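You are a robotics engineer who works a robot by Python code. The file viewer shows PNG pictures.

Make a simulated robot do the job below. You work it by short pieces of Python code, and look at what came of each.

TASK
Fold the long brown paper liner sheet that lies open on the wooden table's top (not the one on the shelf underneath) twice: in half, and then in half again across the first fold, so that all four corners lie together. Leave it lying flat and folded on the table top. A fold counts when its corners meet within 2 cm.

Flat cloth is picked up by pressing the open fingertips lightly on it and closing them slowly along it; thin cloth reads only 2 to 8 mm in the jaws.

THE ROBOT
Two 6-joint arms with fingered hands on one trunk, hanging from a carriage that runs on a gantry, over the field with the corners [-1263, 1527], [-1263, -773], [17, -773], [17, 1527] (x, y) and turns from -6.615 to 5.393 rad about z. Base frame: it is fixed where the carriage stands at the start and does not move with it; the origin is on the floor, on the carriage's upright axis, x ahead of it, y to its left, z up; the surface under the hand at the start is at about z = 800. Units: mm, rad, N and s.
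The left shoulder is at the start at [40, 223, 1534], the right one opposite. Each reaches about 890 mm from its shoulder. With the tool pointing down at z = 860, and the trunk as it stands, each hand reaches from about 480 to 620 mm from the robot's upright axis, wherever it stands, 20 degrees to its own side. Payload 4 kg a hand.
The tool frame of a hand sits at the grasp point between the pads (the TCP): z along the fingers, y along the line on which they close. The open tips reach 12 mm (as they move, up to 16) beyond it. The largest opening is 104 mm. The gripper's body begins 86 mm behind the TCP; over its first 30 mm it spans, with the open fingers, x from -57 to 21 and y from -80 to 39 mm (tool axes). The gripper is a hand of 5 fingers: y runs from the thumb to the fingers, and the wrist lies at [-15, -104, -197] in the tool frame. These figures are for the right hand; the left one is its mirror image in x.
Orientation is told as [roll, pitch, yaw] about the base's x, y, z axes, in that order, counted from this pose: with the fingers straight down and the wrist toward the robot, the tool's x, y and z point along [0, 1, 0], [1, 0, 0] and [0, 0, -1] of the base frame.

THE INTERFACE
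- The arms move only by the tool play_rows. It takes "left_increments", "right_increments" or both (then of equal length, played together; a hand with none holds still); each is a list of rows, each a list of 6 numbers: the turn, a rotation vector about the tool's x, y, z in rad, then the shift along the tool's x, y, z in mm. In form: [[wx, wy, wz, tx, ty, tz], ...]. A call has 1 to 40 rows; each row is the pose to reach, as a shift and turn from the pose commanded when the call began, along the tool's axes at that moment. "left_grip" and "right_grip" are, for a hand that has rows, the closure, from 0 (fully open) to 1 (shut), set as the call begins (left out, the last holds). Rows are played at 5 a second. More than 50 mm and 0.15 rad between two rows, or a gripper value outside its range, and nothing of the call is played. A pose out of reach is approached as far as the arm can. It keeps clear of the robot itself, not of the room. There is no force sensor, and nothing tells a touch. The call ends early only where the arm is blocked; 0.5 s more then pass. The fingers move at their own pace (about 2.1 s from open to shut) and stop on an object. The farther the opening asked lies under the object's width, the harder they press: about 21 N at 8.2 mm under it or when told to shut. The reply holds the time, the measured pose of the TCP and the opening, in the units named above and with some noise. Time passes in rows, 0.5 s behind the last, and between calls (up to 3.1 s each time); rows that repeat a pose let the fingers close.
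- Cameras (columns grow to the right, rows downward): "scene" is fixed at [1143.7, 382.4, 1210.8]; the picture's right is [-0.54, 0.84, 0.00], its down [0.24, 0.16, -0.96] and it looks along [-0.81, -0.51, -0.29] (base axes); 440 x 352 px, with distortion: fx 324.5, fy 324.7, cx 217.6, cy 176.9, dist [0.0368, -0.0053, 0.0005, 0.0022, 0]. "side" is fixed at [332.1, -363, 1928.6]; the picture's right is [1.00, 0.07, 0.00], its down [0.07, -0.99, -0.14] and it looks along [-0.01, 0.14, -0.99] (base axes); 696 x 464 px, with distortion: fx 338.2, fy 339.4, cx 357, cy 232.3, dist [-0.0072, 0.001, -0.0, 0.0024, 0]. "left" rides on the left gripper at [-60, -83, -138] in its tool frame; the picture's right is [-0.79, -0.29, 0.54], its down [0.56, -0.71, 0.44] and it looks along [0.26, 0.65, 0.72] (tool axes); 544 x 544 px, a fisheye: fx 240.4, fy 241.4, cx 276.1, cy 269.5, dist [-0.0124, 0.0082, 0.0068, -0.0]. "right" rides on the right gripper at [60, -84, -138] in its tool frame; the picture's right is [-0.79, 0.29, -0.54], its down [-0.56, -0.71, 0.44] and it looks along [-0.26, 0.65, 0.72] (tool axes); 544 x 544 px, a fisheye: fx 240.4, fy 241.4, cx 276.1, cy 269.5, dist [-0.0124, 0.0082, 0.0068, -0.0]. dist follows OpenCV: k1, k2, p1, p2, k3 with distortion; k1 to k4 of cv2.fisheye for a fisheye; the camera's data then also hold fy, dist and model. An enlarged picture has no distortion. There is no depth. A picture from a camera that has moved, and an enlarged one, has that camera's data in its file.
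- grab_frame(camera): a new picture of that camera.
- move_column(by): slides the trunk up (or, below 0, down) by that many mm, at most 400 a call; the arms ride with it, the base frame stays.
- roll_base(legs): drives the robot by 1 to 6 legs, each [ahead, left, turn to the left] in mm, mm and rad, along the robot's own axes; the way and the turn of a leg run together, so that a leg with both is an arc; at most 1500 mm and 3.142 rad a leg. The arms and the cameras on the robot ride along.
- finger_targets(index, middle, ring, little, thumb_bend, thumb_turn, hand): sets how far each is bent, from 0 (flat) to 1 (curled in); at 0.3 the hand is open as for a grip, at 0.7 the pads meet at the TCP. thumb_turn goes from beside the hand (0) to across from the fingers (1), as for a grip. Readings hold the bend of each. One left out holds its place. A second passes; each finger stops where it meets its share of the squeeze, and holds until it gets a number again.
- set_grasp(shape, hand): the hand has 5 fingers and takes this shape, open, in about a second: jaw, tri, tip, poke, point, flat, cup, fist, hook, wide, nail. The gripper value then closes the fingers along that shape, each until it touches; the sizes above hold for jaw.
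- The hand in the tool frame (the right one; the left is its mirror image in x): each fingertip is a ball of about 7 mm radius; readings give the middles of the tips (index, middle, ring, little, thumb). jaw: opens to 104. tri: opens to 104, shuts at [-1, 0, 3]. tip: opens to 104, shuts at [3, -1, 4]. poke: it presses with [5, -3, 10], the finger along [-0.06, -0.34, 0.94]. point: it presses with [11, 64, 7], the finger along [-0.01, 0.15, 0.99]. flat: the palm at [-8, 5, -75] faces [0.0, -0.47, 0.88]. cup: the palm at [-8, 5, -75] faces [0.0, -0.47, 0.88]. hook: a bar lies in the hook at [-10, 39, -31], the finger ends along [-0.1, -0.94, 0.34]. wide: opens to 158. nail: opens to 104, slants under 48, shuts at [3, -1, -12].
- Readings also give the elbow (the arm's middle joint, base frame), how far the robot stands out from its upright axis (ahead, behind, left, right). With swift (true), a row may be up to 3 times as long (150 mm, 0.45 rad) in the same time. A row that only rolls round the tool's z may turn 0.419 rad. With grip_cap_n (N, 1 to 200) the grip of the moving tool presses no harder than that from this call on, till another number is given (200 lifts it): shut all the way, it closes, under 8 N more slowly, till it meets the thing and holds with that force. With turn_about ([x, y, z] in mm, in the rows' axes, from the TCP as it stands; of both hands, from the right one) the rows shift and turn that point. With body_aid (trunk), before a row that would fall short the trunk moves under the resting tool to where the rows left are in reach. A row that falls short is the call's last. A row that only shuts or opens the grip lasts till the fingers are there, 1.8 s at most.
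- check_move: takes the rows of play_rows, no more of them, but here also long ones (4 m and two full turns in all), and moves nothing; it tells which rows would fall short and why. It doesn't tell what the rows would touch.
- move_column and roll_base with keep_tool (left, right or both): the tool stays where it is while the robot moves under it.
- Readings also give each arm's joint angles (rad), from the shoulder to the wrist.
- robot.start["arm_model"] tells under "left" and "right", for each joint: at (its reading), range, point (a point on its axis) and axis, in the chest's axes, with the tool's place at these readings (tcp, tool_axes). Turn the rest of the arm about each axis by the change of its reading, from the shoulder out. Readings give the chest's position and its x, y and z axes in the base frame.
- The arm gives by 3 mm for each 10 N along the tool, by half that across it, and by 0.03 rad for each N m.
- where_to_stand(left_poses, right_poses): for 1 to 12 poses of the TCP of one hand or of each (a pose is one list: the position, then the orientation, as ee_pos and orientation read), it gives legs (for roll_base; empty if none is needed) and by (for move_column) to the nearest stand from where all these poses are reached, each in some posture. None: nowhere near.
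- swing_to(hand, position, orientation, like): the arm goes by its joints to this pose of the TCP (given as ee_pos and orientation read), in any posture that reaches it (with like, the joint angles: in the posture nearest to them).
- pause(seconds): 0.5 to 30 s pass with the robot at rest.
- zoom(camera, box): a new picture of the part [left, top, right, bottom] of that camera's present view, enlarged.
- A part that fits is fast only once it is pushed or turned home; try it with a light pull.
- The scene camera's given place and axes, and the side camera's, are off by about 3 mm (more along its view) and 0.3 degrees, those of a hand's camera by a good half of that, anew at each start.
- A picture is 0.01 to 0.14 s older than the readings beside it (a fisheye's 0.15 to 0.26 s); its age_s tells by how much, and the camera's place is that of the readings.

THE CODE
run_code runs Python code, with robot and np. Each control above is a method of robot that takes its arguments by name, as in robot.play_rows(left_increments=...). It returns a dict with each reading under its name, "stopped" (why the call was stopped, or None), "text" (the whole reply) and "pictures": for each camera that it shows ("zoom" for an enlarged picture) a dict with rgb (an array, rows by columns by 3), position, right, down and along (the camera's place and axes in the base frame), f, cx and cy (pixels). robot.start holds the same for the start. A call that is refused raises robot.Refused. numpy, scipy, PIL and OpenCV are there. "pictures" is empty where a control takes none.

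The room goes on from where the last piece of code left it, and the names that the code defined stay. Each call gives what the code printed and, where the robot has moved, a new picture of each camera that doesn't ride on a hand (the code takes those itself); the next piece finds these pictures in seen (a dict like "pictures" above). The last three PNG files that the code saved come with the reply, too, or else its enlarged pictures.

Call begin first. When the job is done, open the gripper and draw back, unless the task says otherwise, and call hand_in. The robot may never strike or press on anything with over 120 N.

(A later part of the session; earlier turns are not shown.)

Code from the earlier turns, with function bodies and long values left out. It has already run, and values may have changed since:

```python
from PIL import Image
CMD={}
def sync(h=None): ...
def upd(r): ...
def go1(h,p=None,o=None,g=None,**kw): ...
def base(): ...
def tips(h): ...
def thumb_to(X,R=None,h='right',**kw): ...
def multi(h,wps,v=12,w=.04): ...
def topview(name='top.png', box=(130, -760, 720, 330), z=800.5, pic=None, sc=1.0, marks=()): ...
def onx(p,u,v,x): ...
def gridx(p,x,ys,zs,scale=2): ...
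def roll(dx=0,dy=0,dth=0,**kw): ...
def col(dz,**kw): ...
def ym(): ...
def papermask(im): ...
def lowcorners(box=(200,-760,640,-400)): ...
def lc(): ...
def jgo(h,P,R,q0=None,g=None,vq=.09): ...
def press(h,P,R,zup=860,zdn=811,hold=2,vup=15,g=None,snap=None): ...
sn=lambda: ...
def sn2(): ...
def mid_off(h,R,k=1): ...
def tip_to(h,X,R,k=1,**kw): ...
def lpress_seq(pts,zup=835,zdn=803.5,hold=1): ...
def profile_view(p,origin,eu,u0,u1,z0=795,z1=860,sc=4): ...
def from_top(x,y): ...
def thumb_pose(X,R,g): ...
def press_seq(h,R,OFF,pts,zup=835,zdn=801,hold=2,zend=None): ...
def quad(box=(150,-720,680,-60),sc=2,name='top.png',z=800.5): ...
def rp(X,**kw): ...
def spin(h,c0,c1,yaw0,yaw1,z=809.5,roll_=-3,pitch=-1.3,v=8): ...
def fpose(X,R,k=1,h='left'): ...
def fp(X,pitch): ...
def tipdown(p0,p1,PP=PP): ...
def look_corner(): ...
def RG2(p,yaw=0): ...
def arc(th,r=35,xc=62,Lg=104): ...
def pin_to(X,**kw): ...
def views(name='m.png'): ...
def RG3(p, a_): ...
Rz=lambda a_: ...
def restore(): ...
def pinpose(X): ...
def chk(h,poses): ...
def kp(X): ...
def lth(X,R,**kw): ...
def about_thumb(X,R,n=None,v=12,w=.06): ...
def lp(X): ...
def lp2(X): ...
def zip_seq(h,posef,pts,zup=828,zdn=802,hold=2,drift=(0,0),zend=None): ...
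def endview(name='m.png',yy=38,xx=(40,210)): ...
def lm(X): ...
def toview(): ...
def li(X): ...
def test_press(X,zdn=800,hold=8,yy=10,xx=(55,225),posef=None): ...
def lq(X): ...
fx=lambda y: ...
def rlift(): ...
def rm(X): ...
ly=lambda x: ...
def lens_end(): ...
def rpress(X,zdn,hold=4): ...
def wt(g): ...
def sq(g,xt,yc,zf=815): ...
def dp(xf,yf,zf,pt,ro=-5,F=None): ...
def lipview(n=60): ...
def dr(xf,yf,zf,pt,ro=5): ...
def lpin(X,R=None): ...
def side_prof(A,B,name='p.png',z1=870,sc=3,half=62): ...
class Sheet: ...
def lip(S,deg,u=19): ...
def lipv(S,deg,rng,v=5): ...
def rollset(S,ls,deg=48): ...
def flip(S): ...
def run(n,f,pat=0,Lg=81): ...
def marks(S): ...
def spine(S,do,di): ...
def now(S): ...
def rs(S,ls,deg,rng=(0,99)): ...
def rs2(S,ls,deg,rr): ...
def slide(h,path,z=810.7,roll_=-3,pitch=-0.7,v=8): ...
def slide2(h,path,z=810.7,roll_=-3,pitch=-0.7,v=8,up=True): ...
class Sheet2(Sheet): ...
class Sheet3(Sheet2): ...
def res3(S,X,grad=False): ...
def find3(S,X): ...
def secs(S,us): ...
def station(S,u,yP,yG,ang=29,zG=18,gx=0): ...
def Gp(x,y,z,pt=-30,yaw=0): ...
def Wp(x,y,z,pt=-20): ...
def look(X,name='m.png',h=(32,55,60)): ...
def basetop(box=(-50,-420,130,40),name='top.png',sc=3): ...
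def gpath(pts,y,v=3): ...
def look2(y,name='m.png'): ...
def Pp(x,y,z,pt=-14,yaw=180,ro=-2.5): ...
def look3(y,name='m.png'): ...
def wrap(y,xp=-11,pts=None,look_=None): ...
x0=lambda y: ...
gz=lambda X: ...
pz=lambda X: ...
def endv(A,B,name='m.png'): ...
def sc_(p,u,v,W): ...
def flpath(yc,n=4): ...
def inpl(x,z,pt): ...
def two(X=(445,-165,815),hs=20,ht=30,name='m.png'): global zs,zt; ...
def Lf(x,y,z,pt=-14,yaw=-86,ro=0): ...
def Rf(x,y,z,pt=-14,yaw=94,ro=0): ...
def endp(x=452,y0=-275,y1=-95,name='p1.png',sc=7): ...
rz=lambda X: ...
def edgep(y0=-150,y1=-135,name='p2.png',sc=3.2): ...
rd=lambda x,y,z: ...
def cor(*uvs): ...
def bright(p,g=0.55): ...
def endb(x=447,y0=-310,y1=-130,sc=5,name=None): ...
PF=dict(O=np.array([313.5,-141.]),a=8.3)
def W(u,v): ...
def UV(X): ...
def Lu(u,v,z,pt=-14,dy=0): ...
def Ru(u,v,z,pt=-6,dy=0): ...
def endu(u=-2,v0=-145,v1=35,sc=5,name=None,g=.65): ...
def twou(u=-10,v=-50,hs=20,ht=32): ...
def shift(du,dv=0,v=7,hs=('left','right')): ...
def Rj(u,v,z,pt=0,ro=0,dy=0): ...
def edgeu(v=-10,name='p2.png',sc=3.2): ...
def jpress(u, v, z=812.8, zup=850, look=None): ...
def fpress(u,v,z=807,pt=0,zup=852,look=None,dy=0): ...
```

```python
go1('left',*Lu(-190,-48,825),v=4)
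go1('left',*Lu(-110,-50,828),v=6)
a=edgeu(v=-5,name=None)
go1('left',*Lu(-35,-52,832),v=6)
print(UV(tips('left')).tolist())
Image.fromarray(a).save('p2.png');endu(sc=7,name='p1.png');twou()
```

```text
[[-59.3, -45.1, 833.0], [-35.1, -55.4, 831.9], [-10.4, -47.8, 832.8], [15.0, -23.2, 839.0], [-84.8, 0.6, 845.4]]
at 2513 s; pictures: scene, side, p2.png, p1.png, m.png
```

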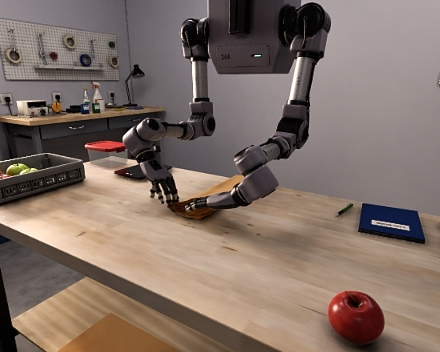

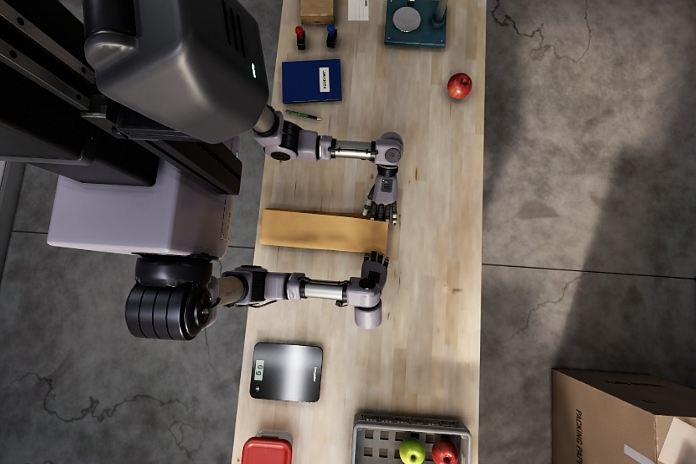

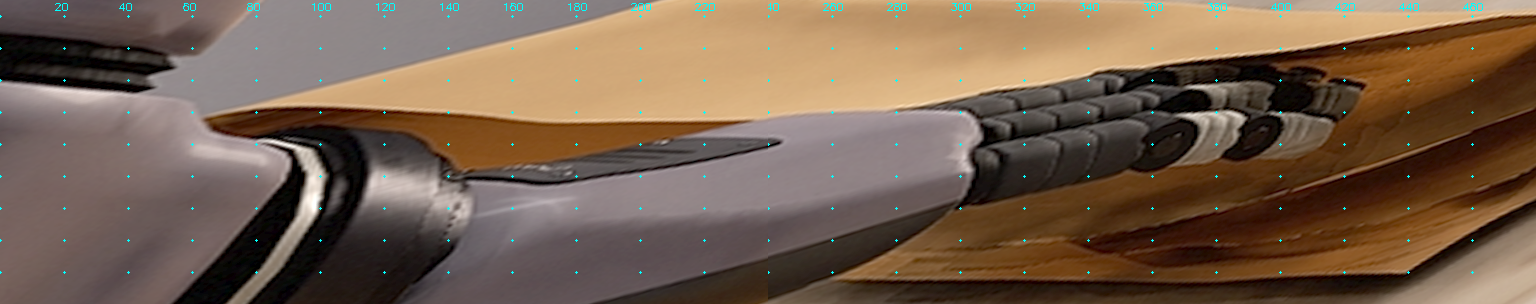

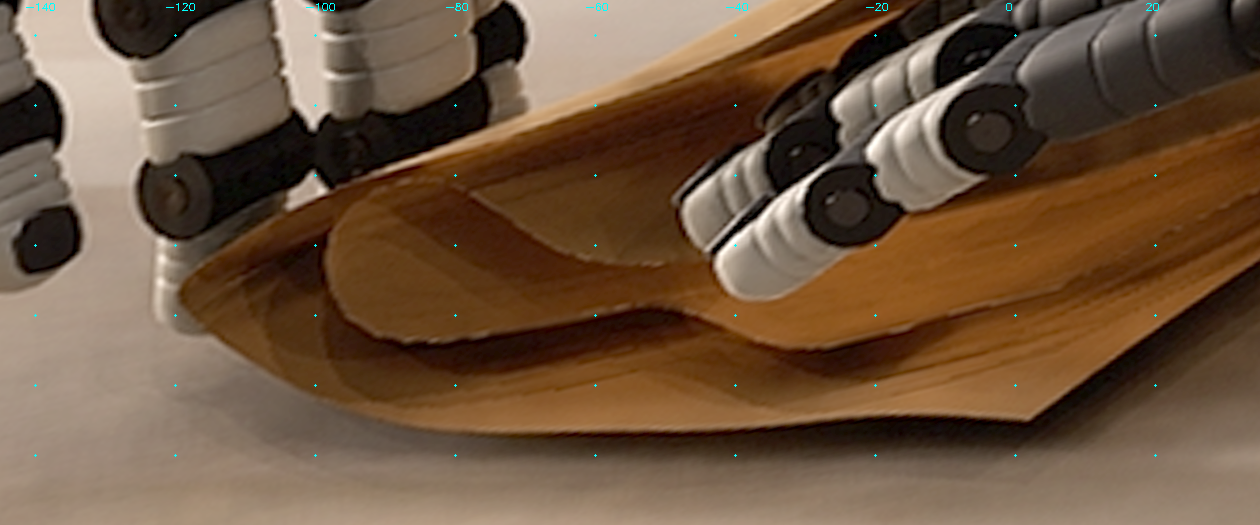

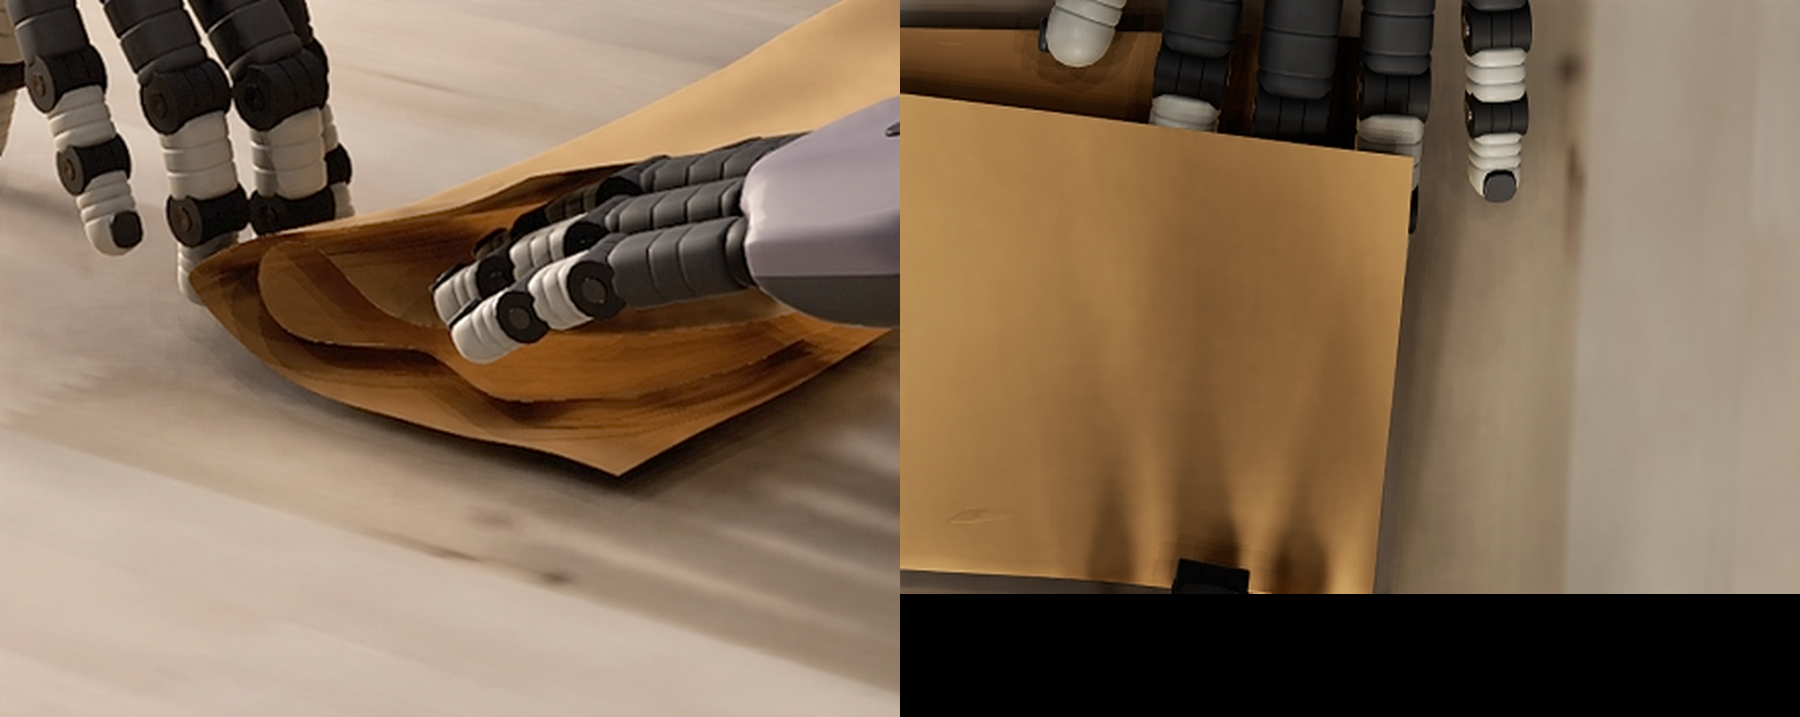

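```python
ims=[]
for v_,z_ in [(-68,829),(-80,826),(-90,821)]:
    go1('left',*Lu(-35,v_,z_),v=2.5)
    ims.append(endu(sc=5))
Image.fromarray(np.vstack(ims)).save('p1.png');twou()
```

```text
at 2518 s; pictures: scene, side, p1.png, m.png
```

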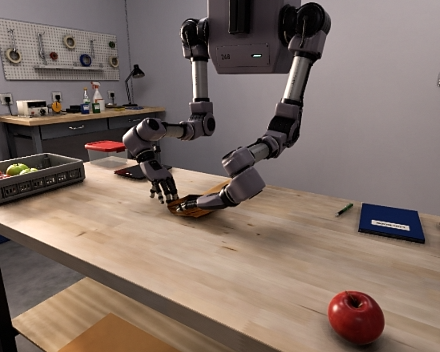

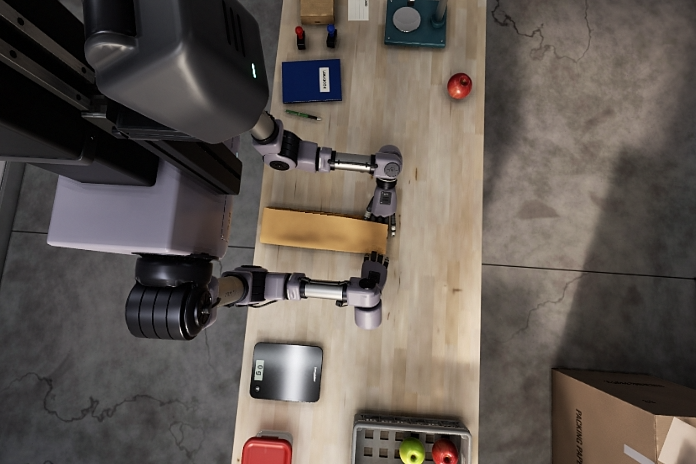

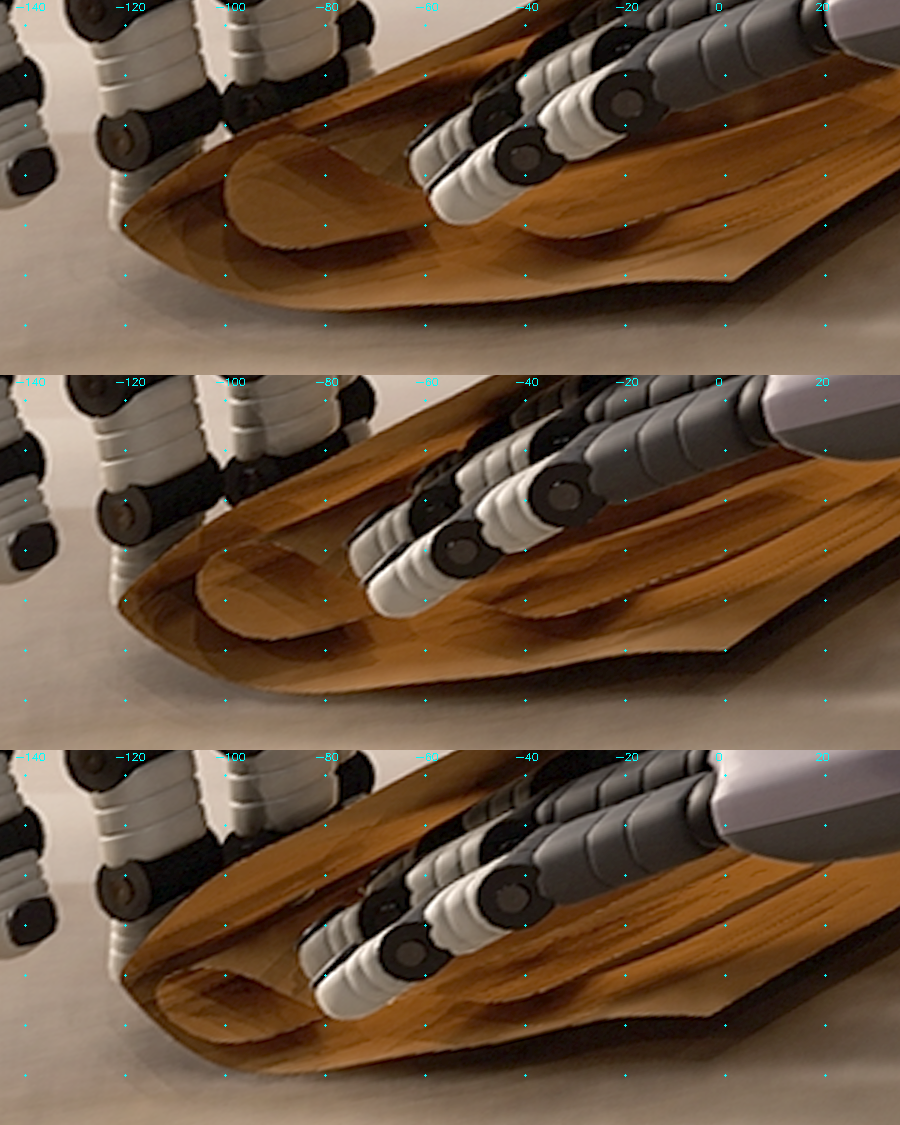

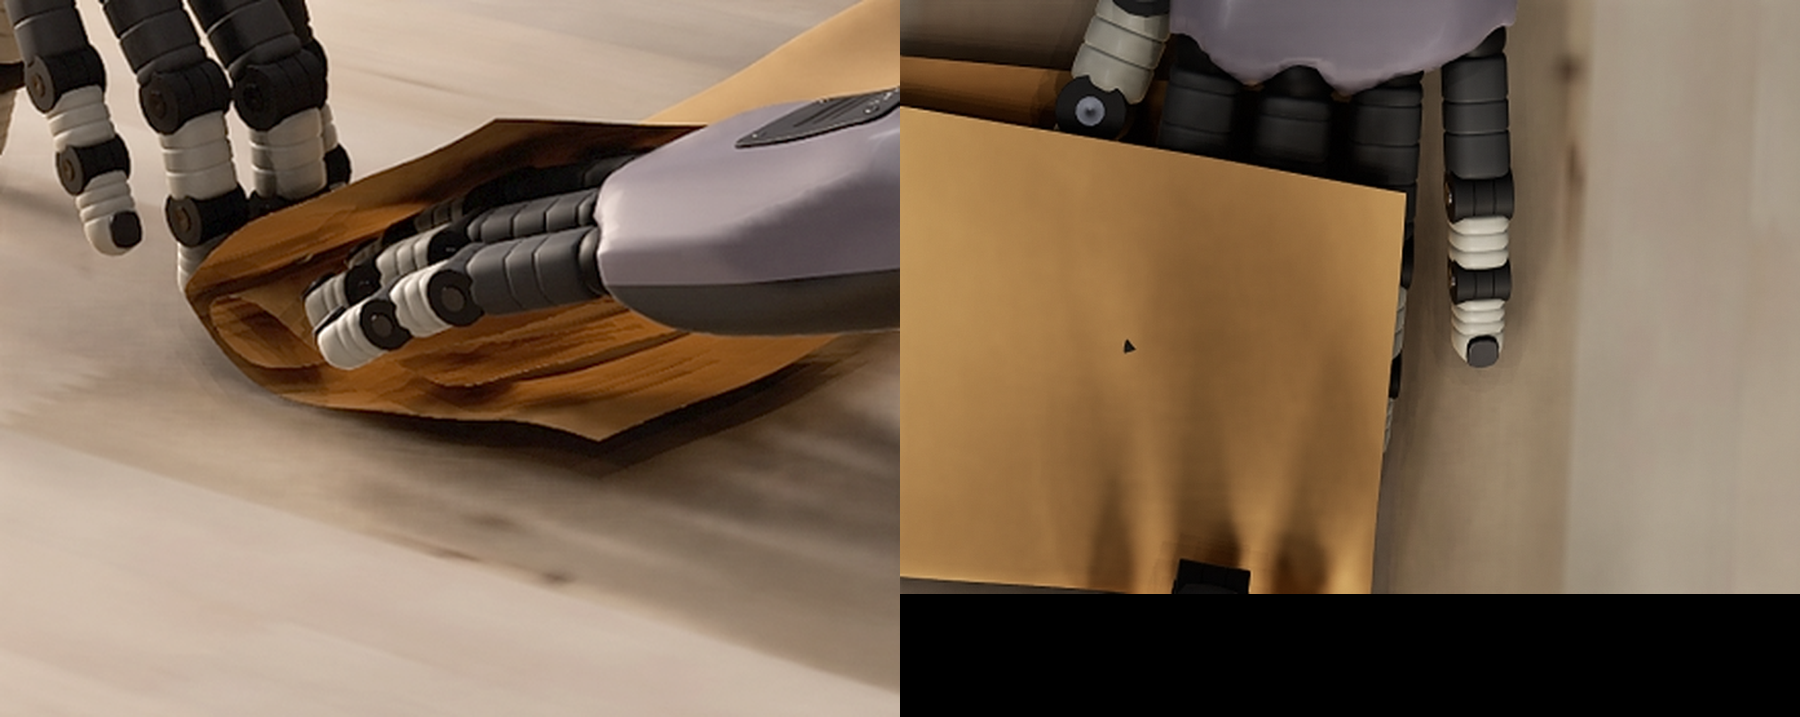

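```python
ims=[]
for v_,z_ in [(-96,815),(-100,809),(-102,804)]:
    go1('left',*Lu(-35,v_,z_),v=2)
    ims.append(endu(sc=5))
print(UV(tips('left')).tolist())
Image.fromarray(np.vstack(ims)).save('p1.png');twou()
```

```text
[[-60.5, -91.9, 807.3], [-35.8, -104.8, 806.6], [-11.0, -95.1, 807.5], [14.4, -70.4, 813.6], [-85.5, -46.5, 819.4]]
at 2524 s; pictures: scene, side, p1.png, m.png
```

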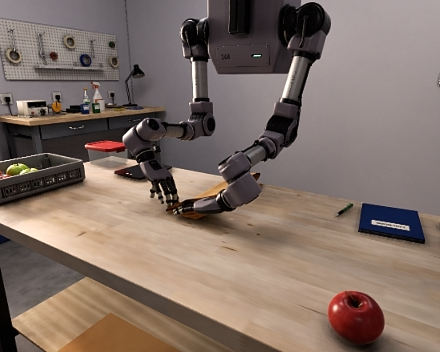

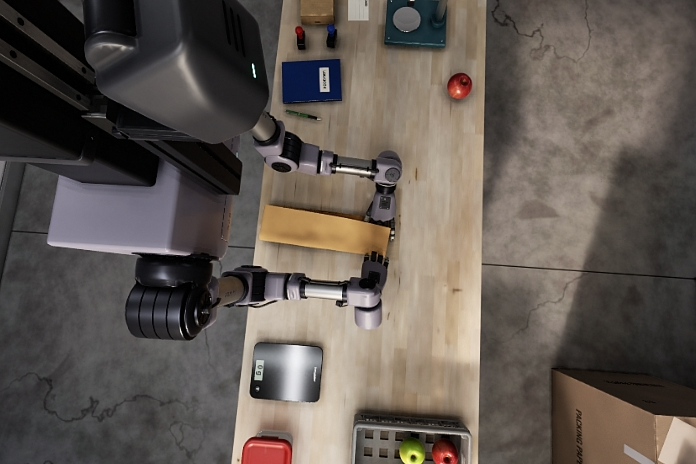

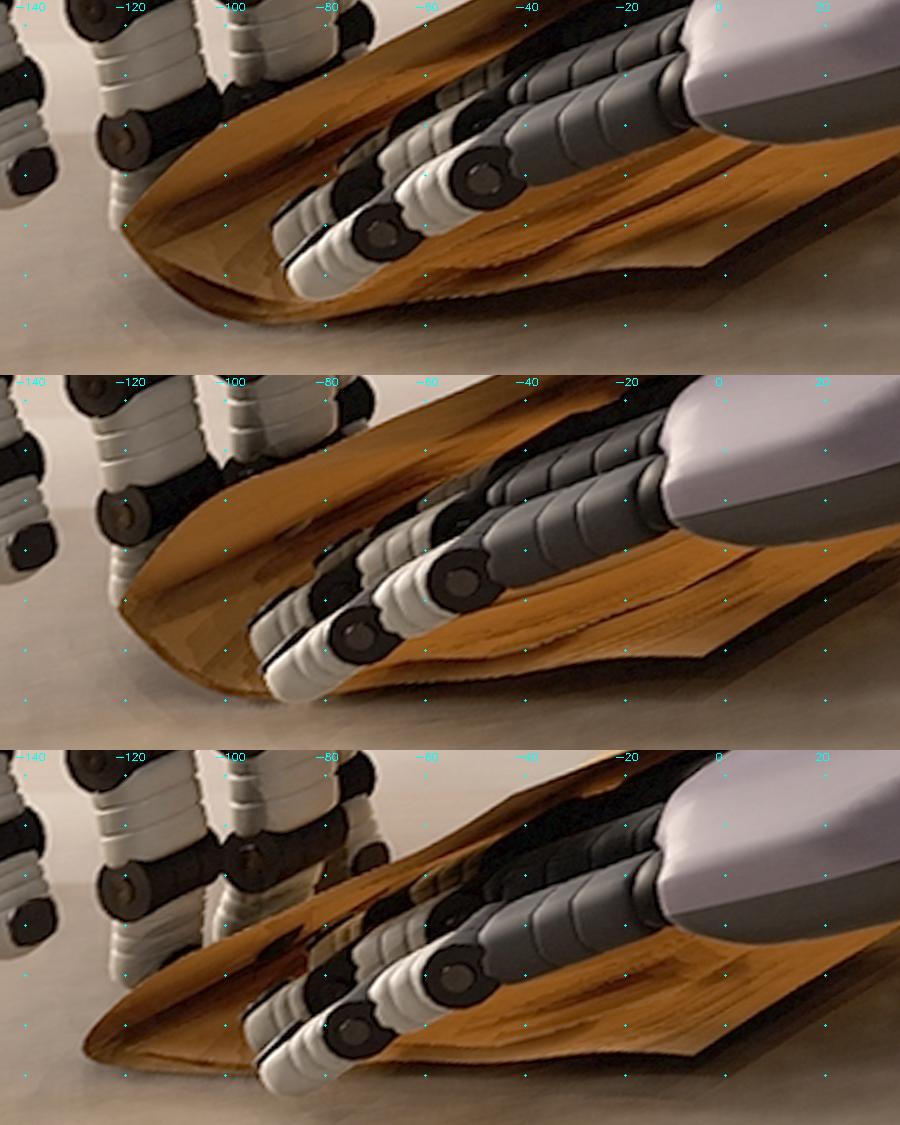

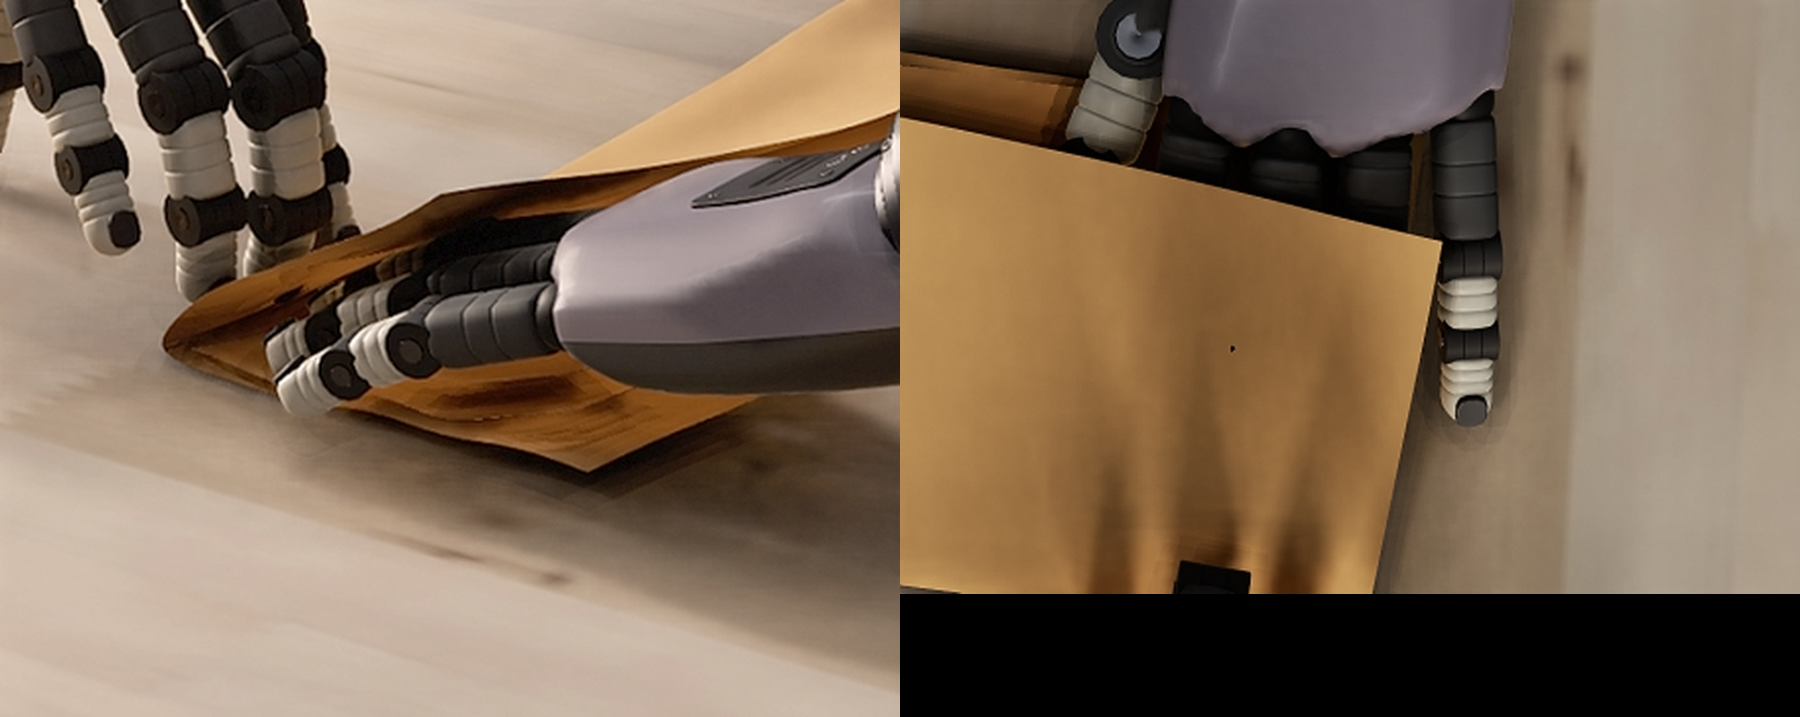

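```python
ims=[]
go1('left',*Lu(-35,-101,812),v=2);ims.append(endu(sc=5))
go1('left',*Lu(-33,-96,819),v=2);ims.append(endu(sc=5))
print(UV(tips('right')).tolist())
Image.fromarray(np.vstack(ims)).save('p1.png');twou()
```

```text
[[-64.3, -133.0, 810.0], [-43.4, -132.5, 810.2], [-23.0, -133.3, 814.3], [1.5, -139.5, 831.9], [-62.4, -248.6, 811.4]]
at 2529 s; pictures: scene, side, p1.png, m.png
```

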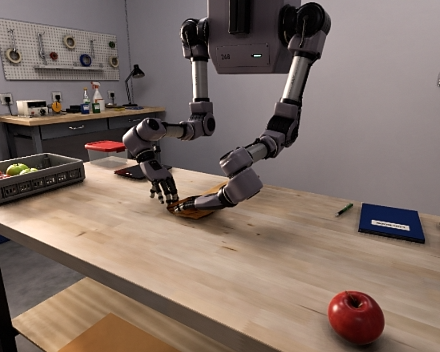

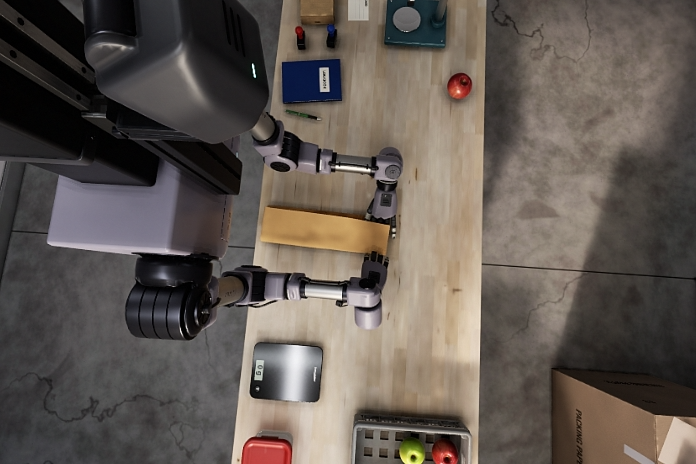

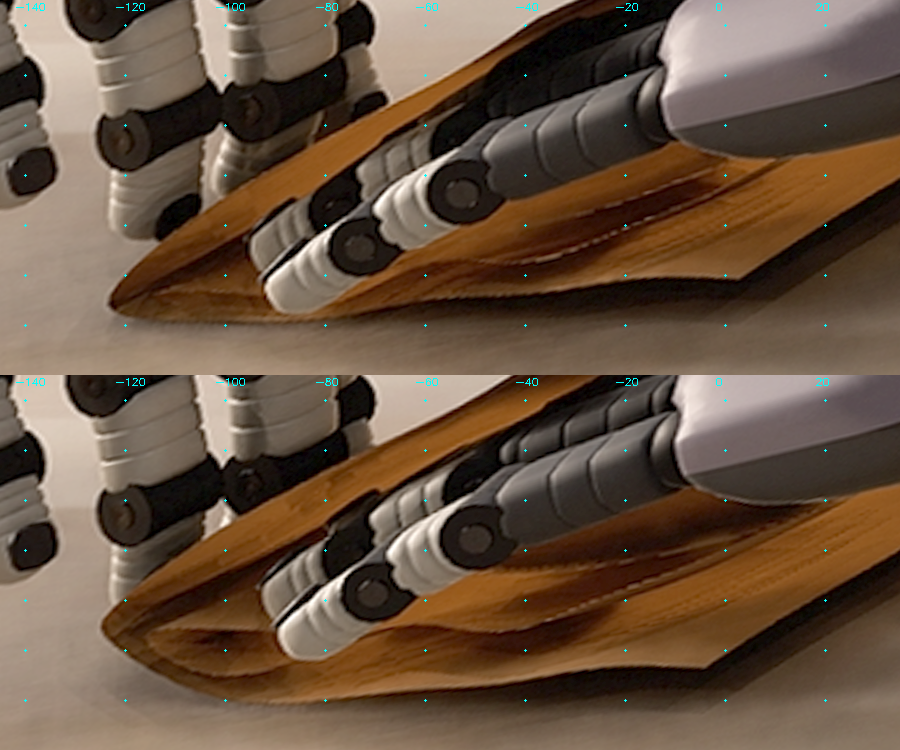

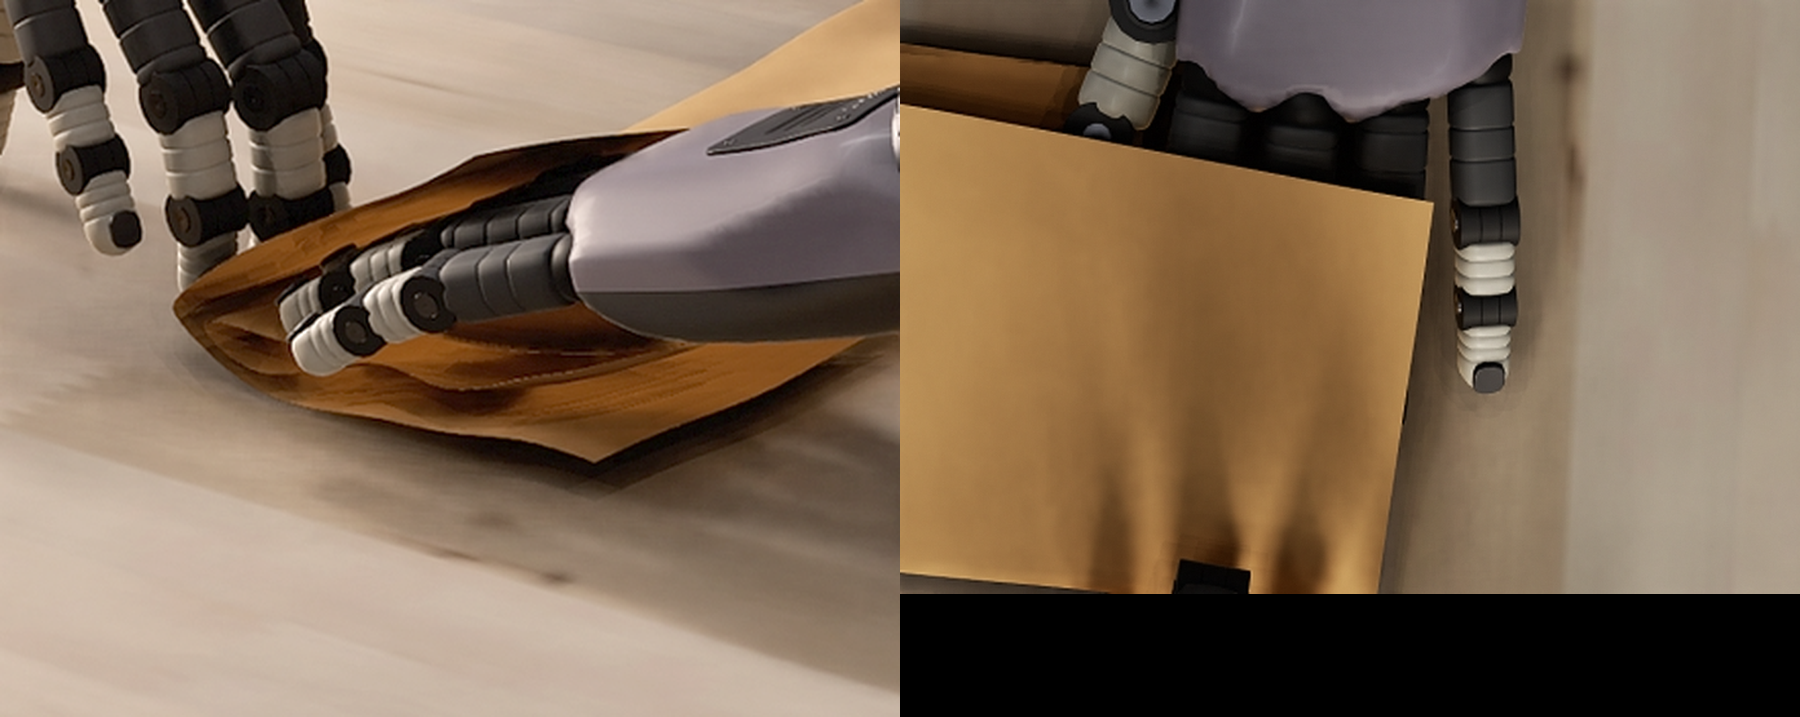

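```python
print(chk('left',[Lu(10,-96,820),Lu(70,-96,820)])[:200])
ims=[]
go1('left',*Lu(5,-96,819),v=4);ims.append(endu(sc=5))
go1('left',*Lu(40,-96,819),v=4);ims.append(endu(sc=5))
Image.fromarray(np.vstack(ims)).save('p1.png');twou()
```

```text
every row is in reach
left fingertips at the last pose, as now bent (base frame): [[466.0, -237.0, 823.0], [490.0, -250.0, 819.0], [516.0, -242.0, 822.0], [541.0, -217.0, 828.0], [443.0, -192.0, 834.0
at 2533 s; pictures: scene, side, p1.png, m.png
```

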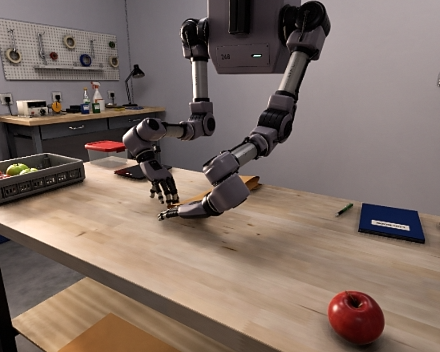

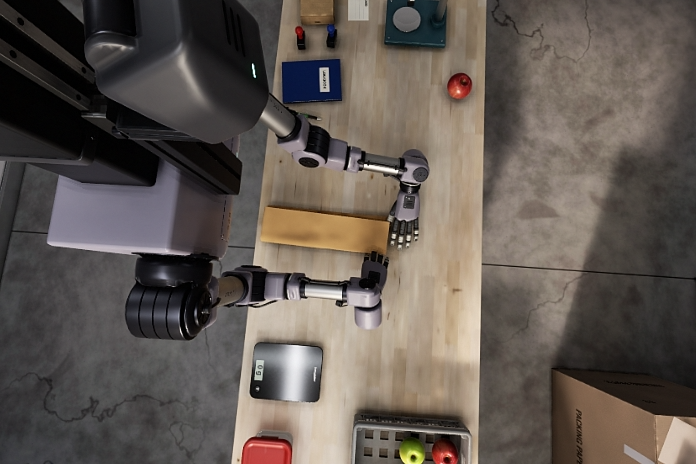

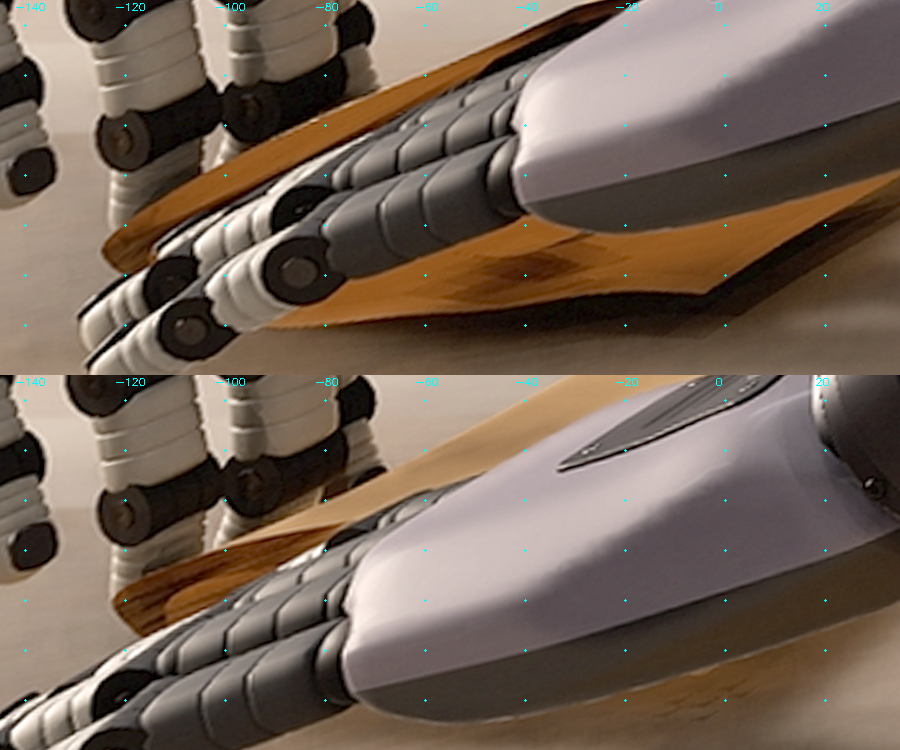

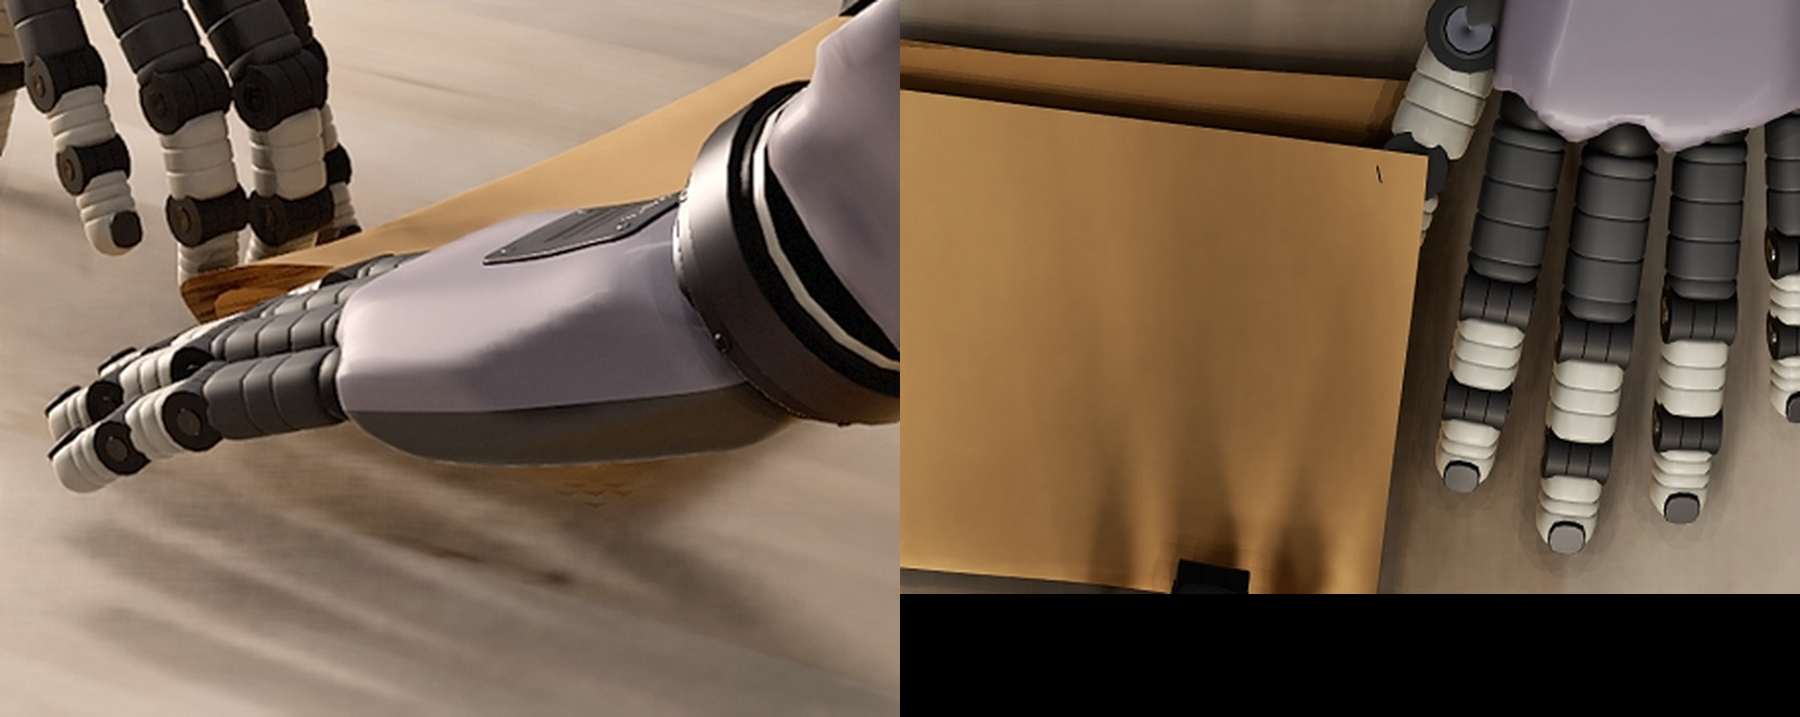

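```python
go1('left',*Lu(72,-96,820),v=4)
go1('left',*Lu(72,-80,870),v=12)
go1('left',*Lu(0,110,890),v=25)
endu(sc=7,name='p1.png');twou();edgeu(v=-8);
```

```text
at 2540 s; pictures: scene, side, p1.png, m.png, p2.png
```

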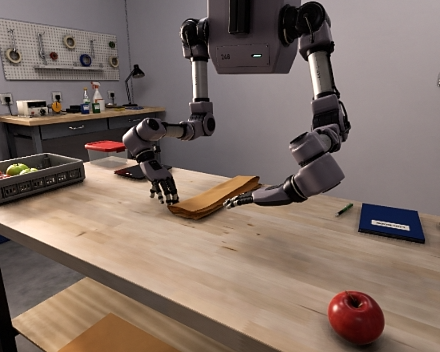

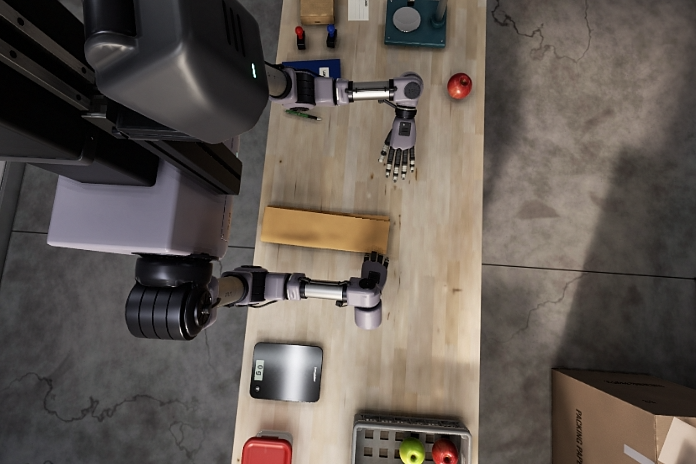

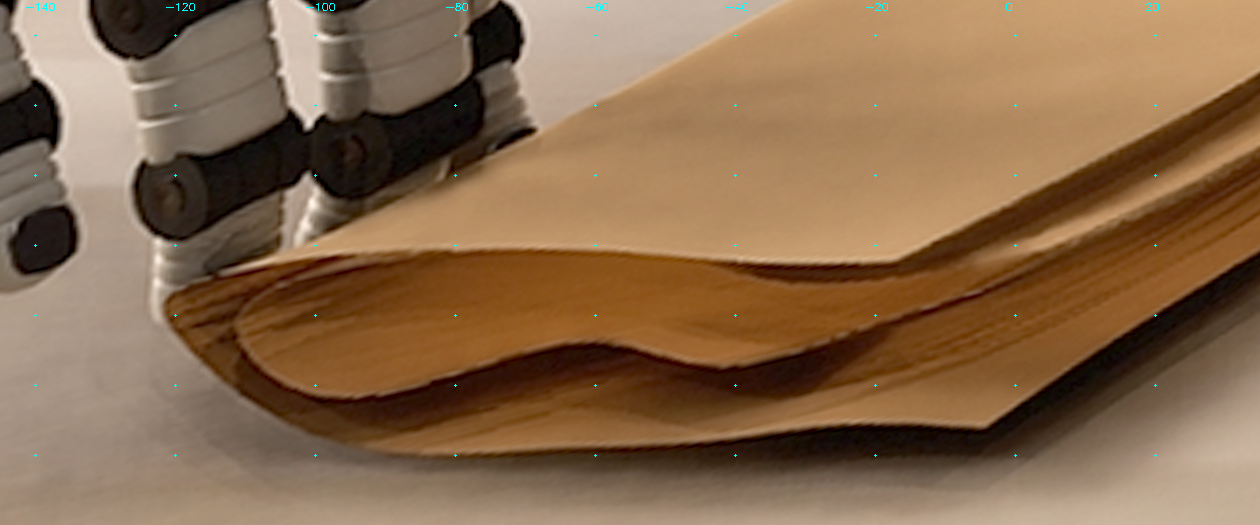

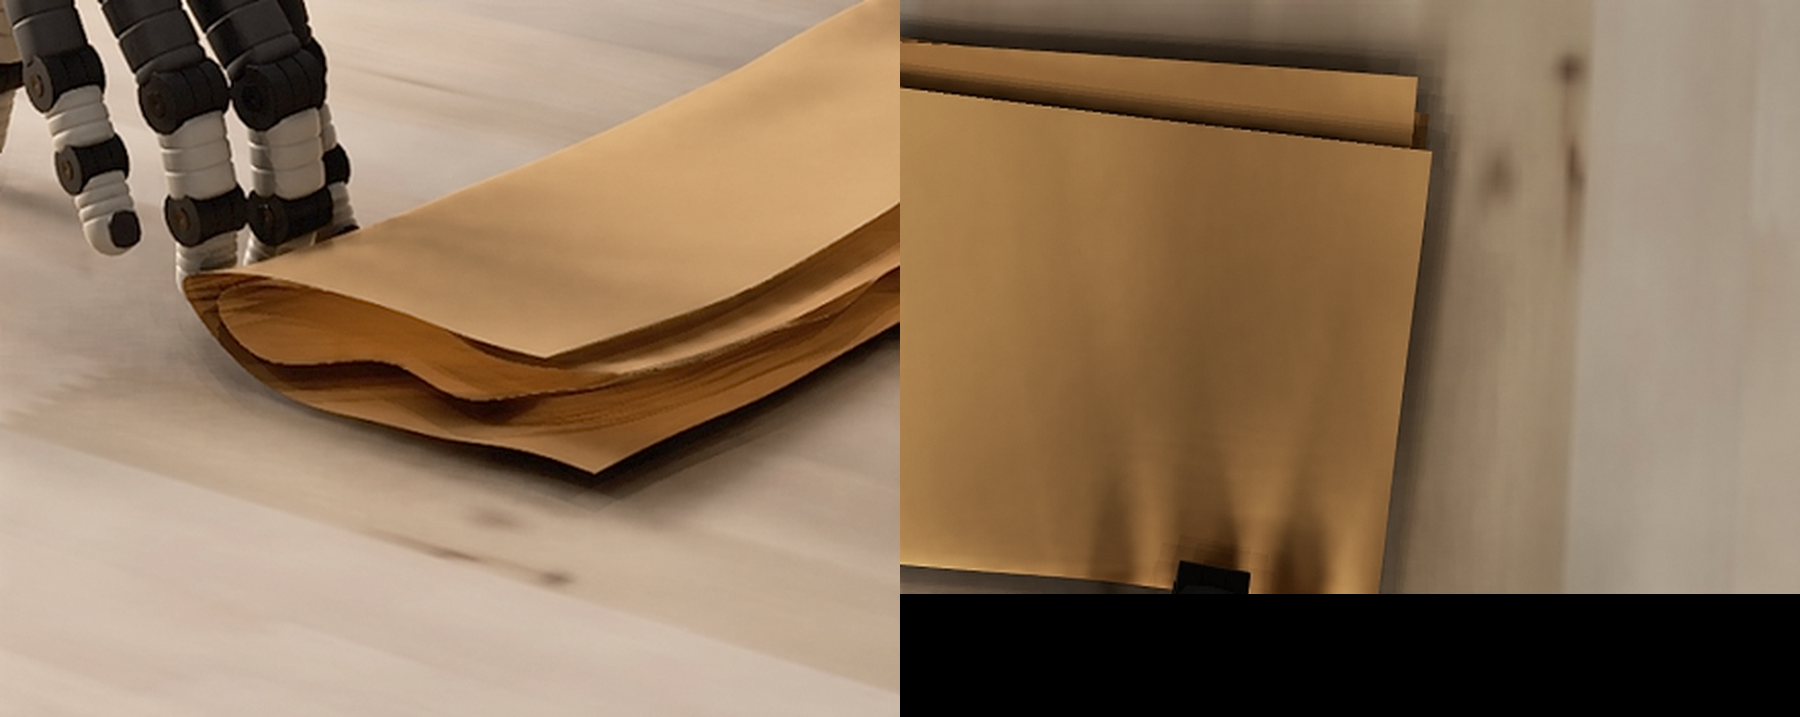

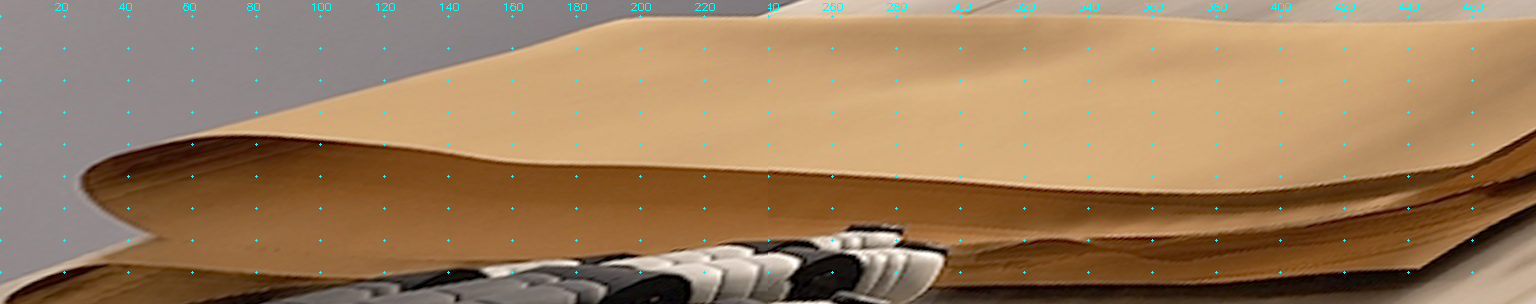

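```python
p,R=CMD['right'];d=np.r_[W(0,-14)-W(0,0),0]
go1('right',p+d+[0,0,3],R,v=4)
go1('right',p+d+[0,0,70],R,v=15)
upd(robot.set_grasp(shape='flat',hand='right'));sync()
go1('right',*Ru(-30,-130,885,pt=0),v=20,w=.08)
endu(sc=7,name='p1.png');twou();topview('top.png',box=(-40,-330,520,-70),z=810,sc=2.6);
```

```text
at 2544 s; pictures: scene, side, p1.png, m.png, top.png
```

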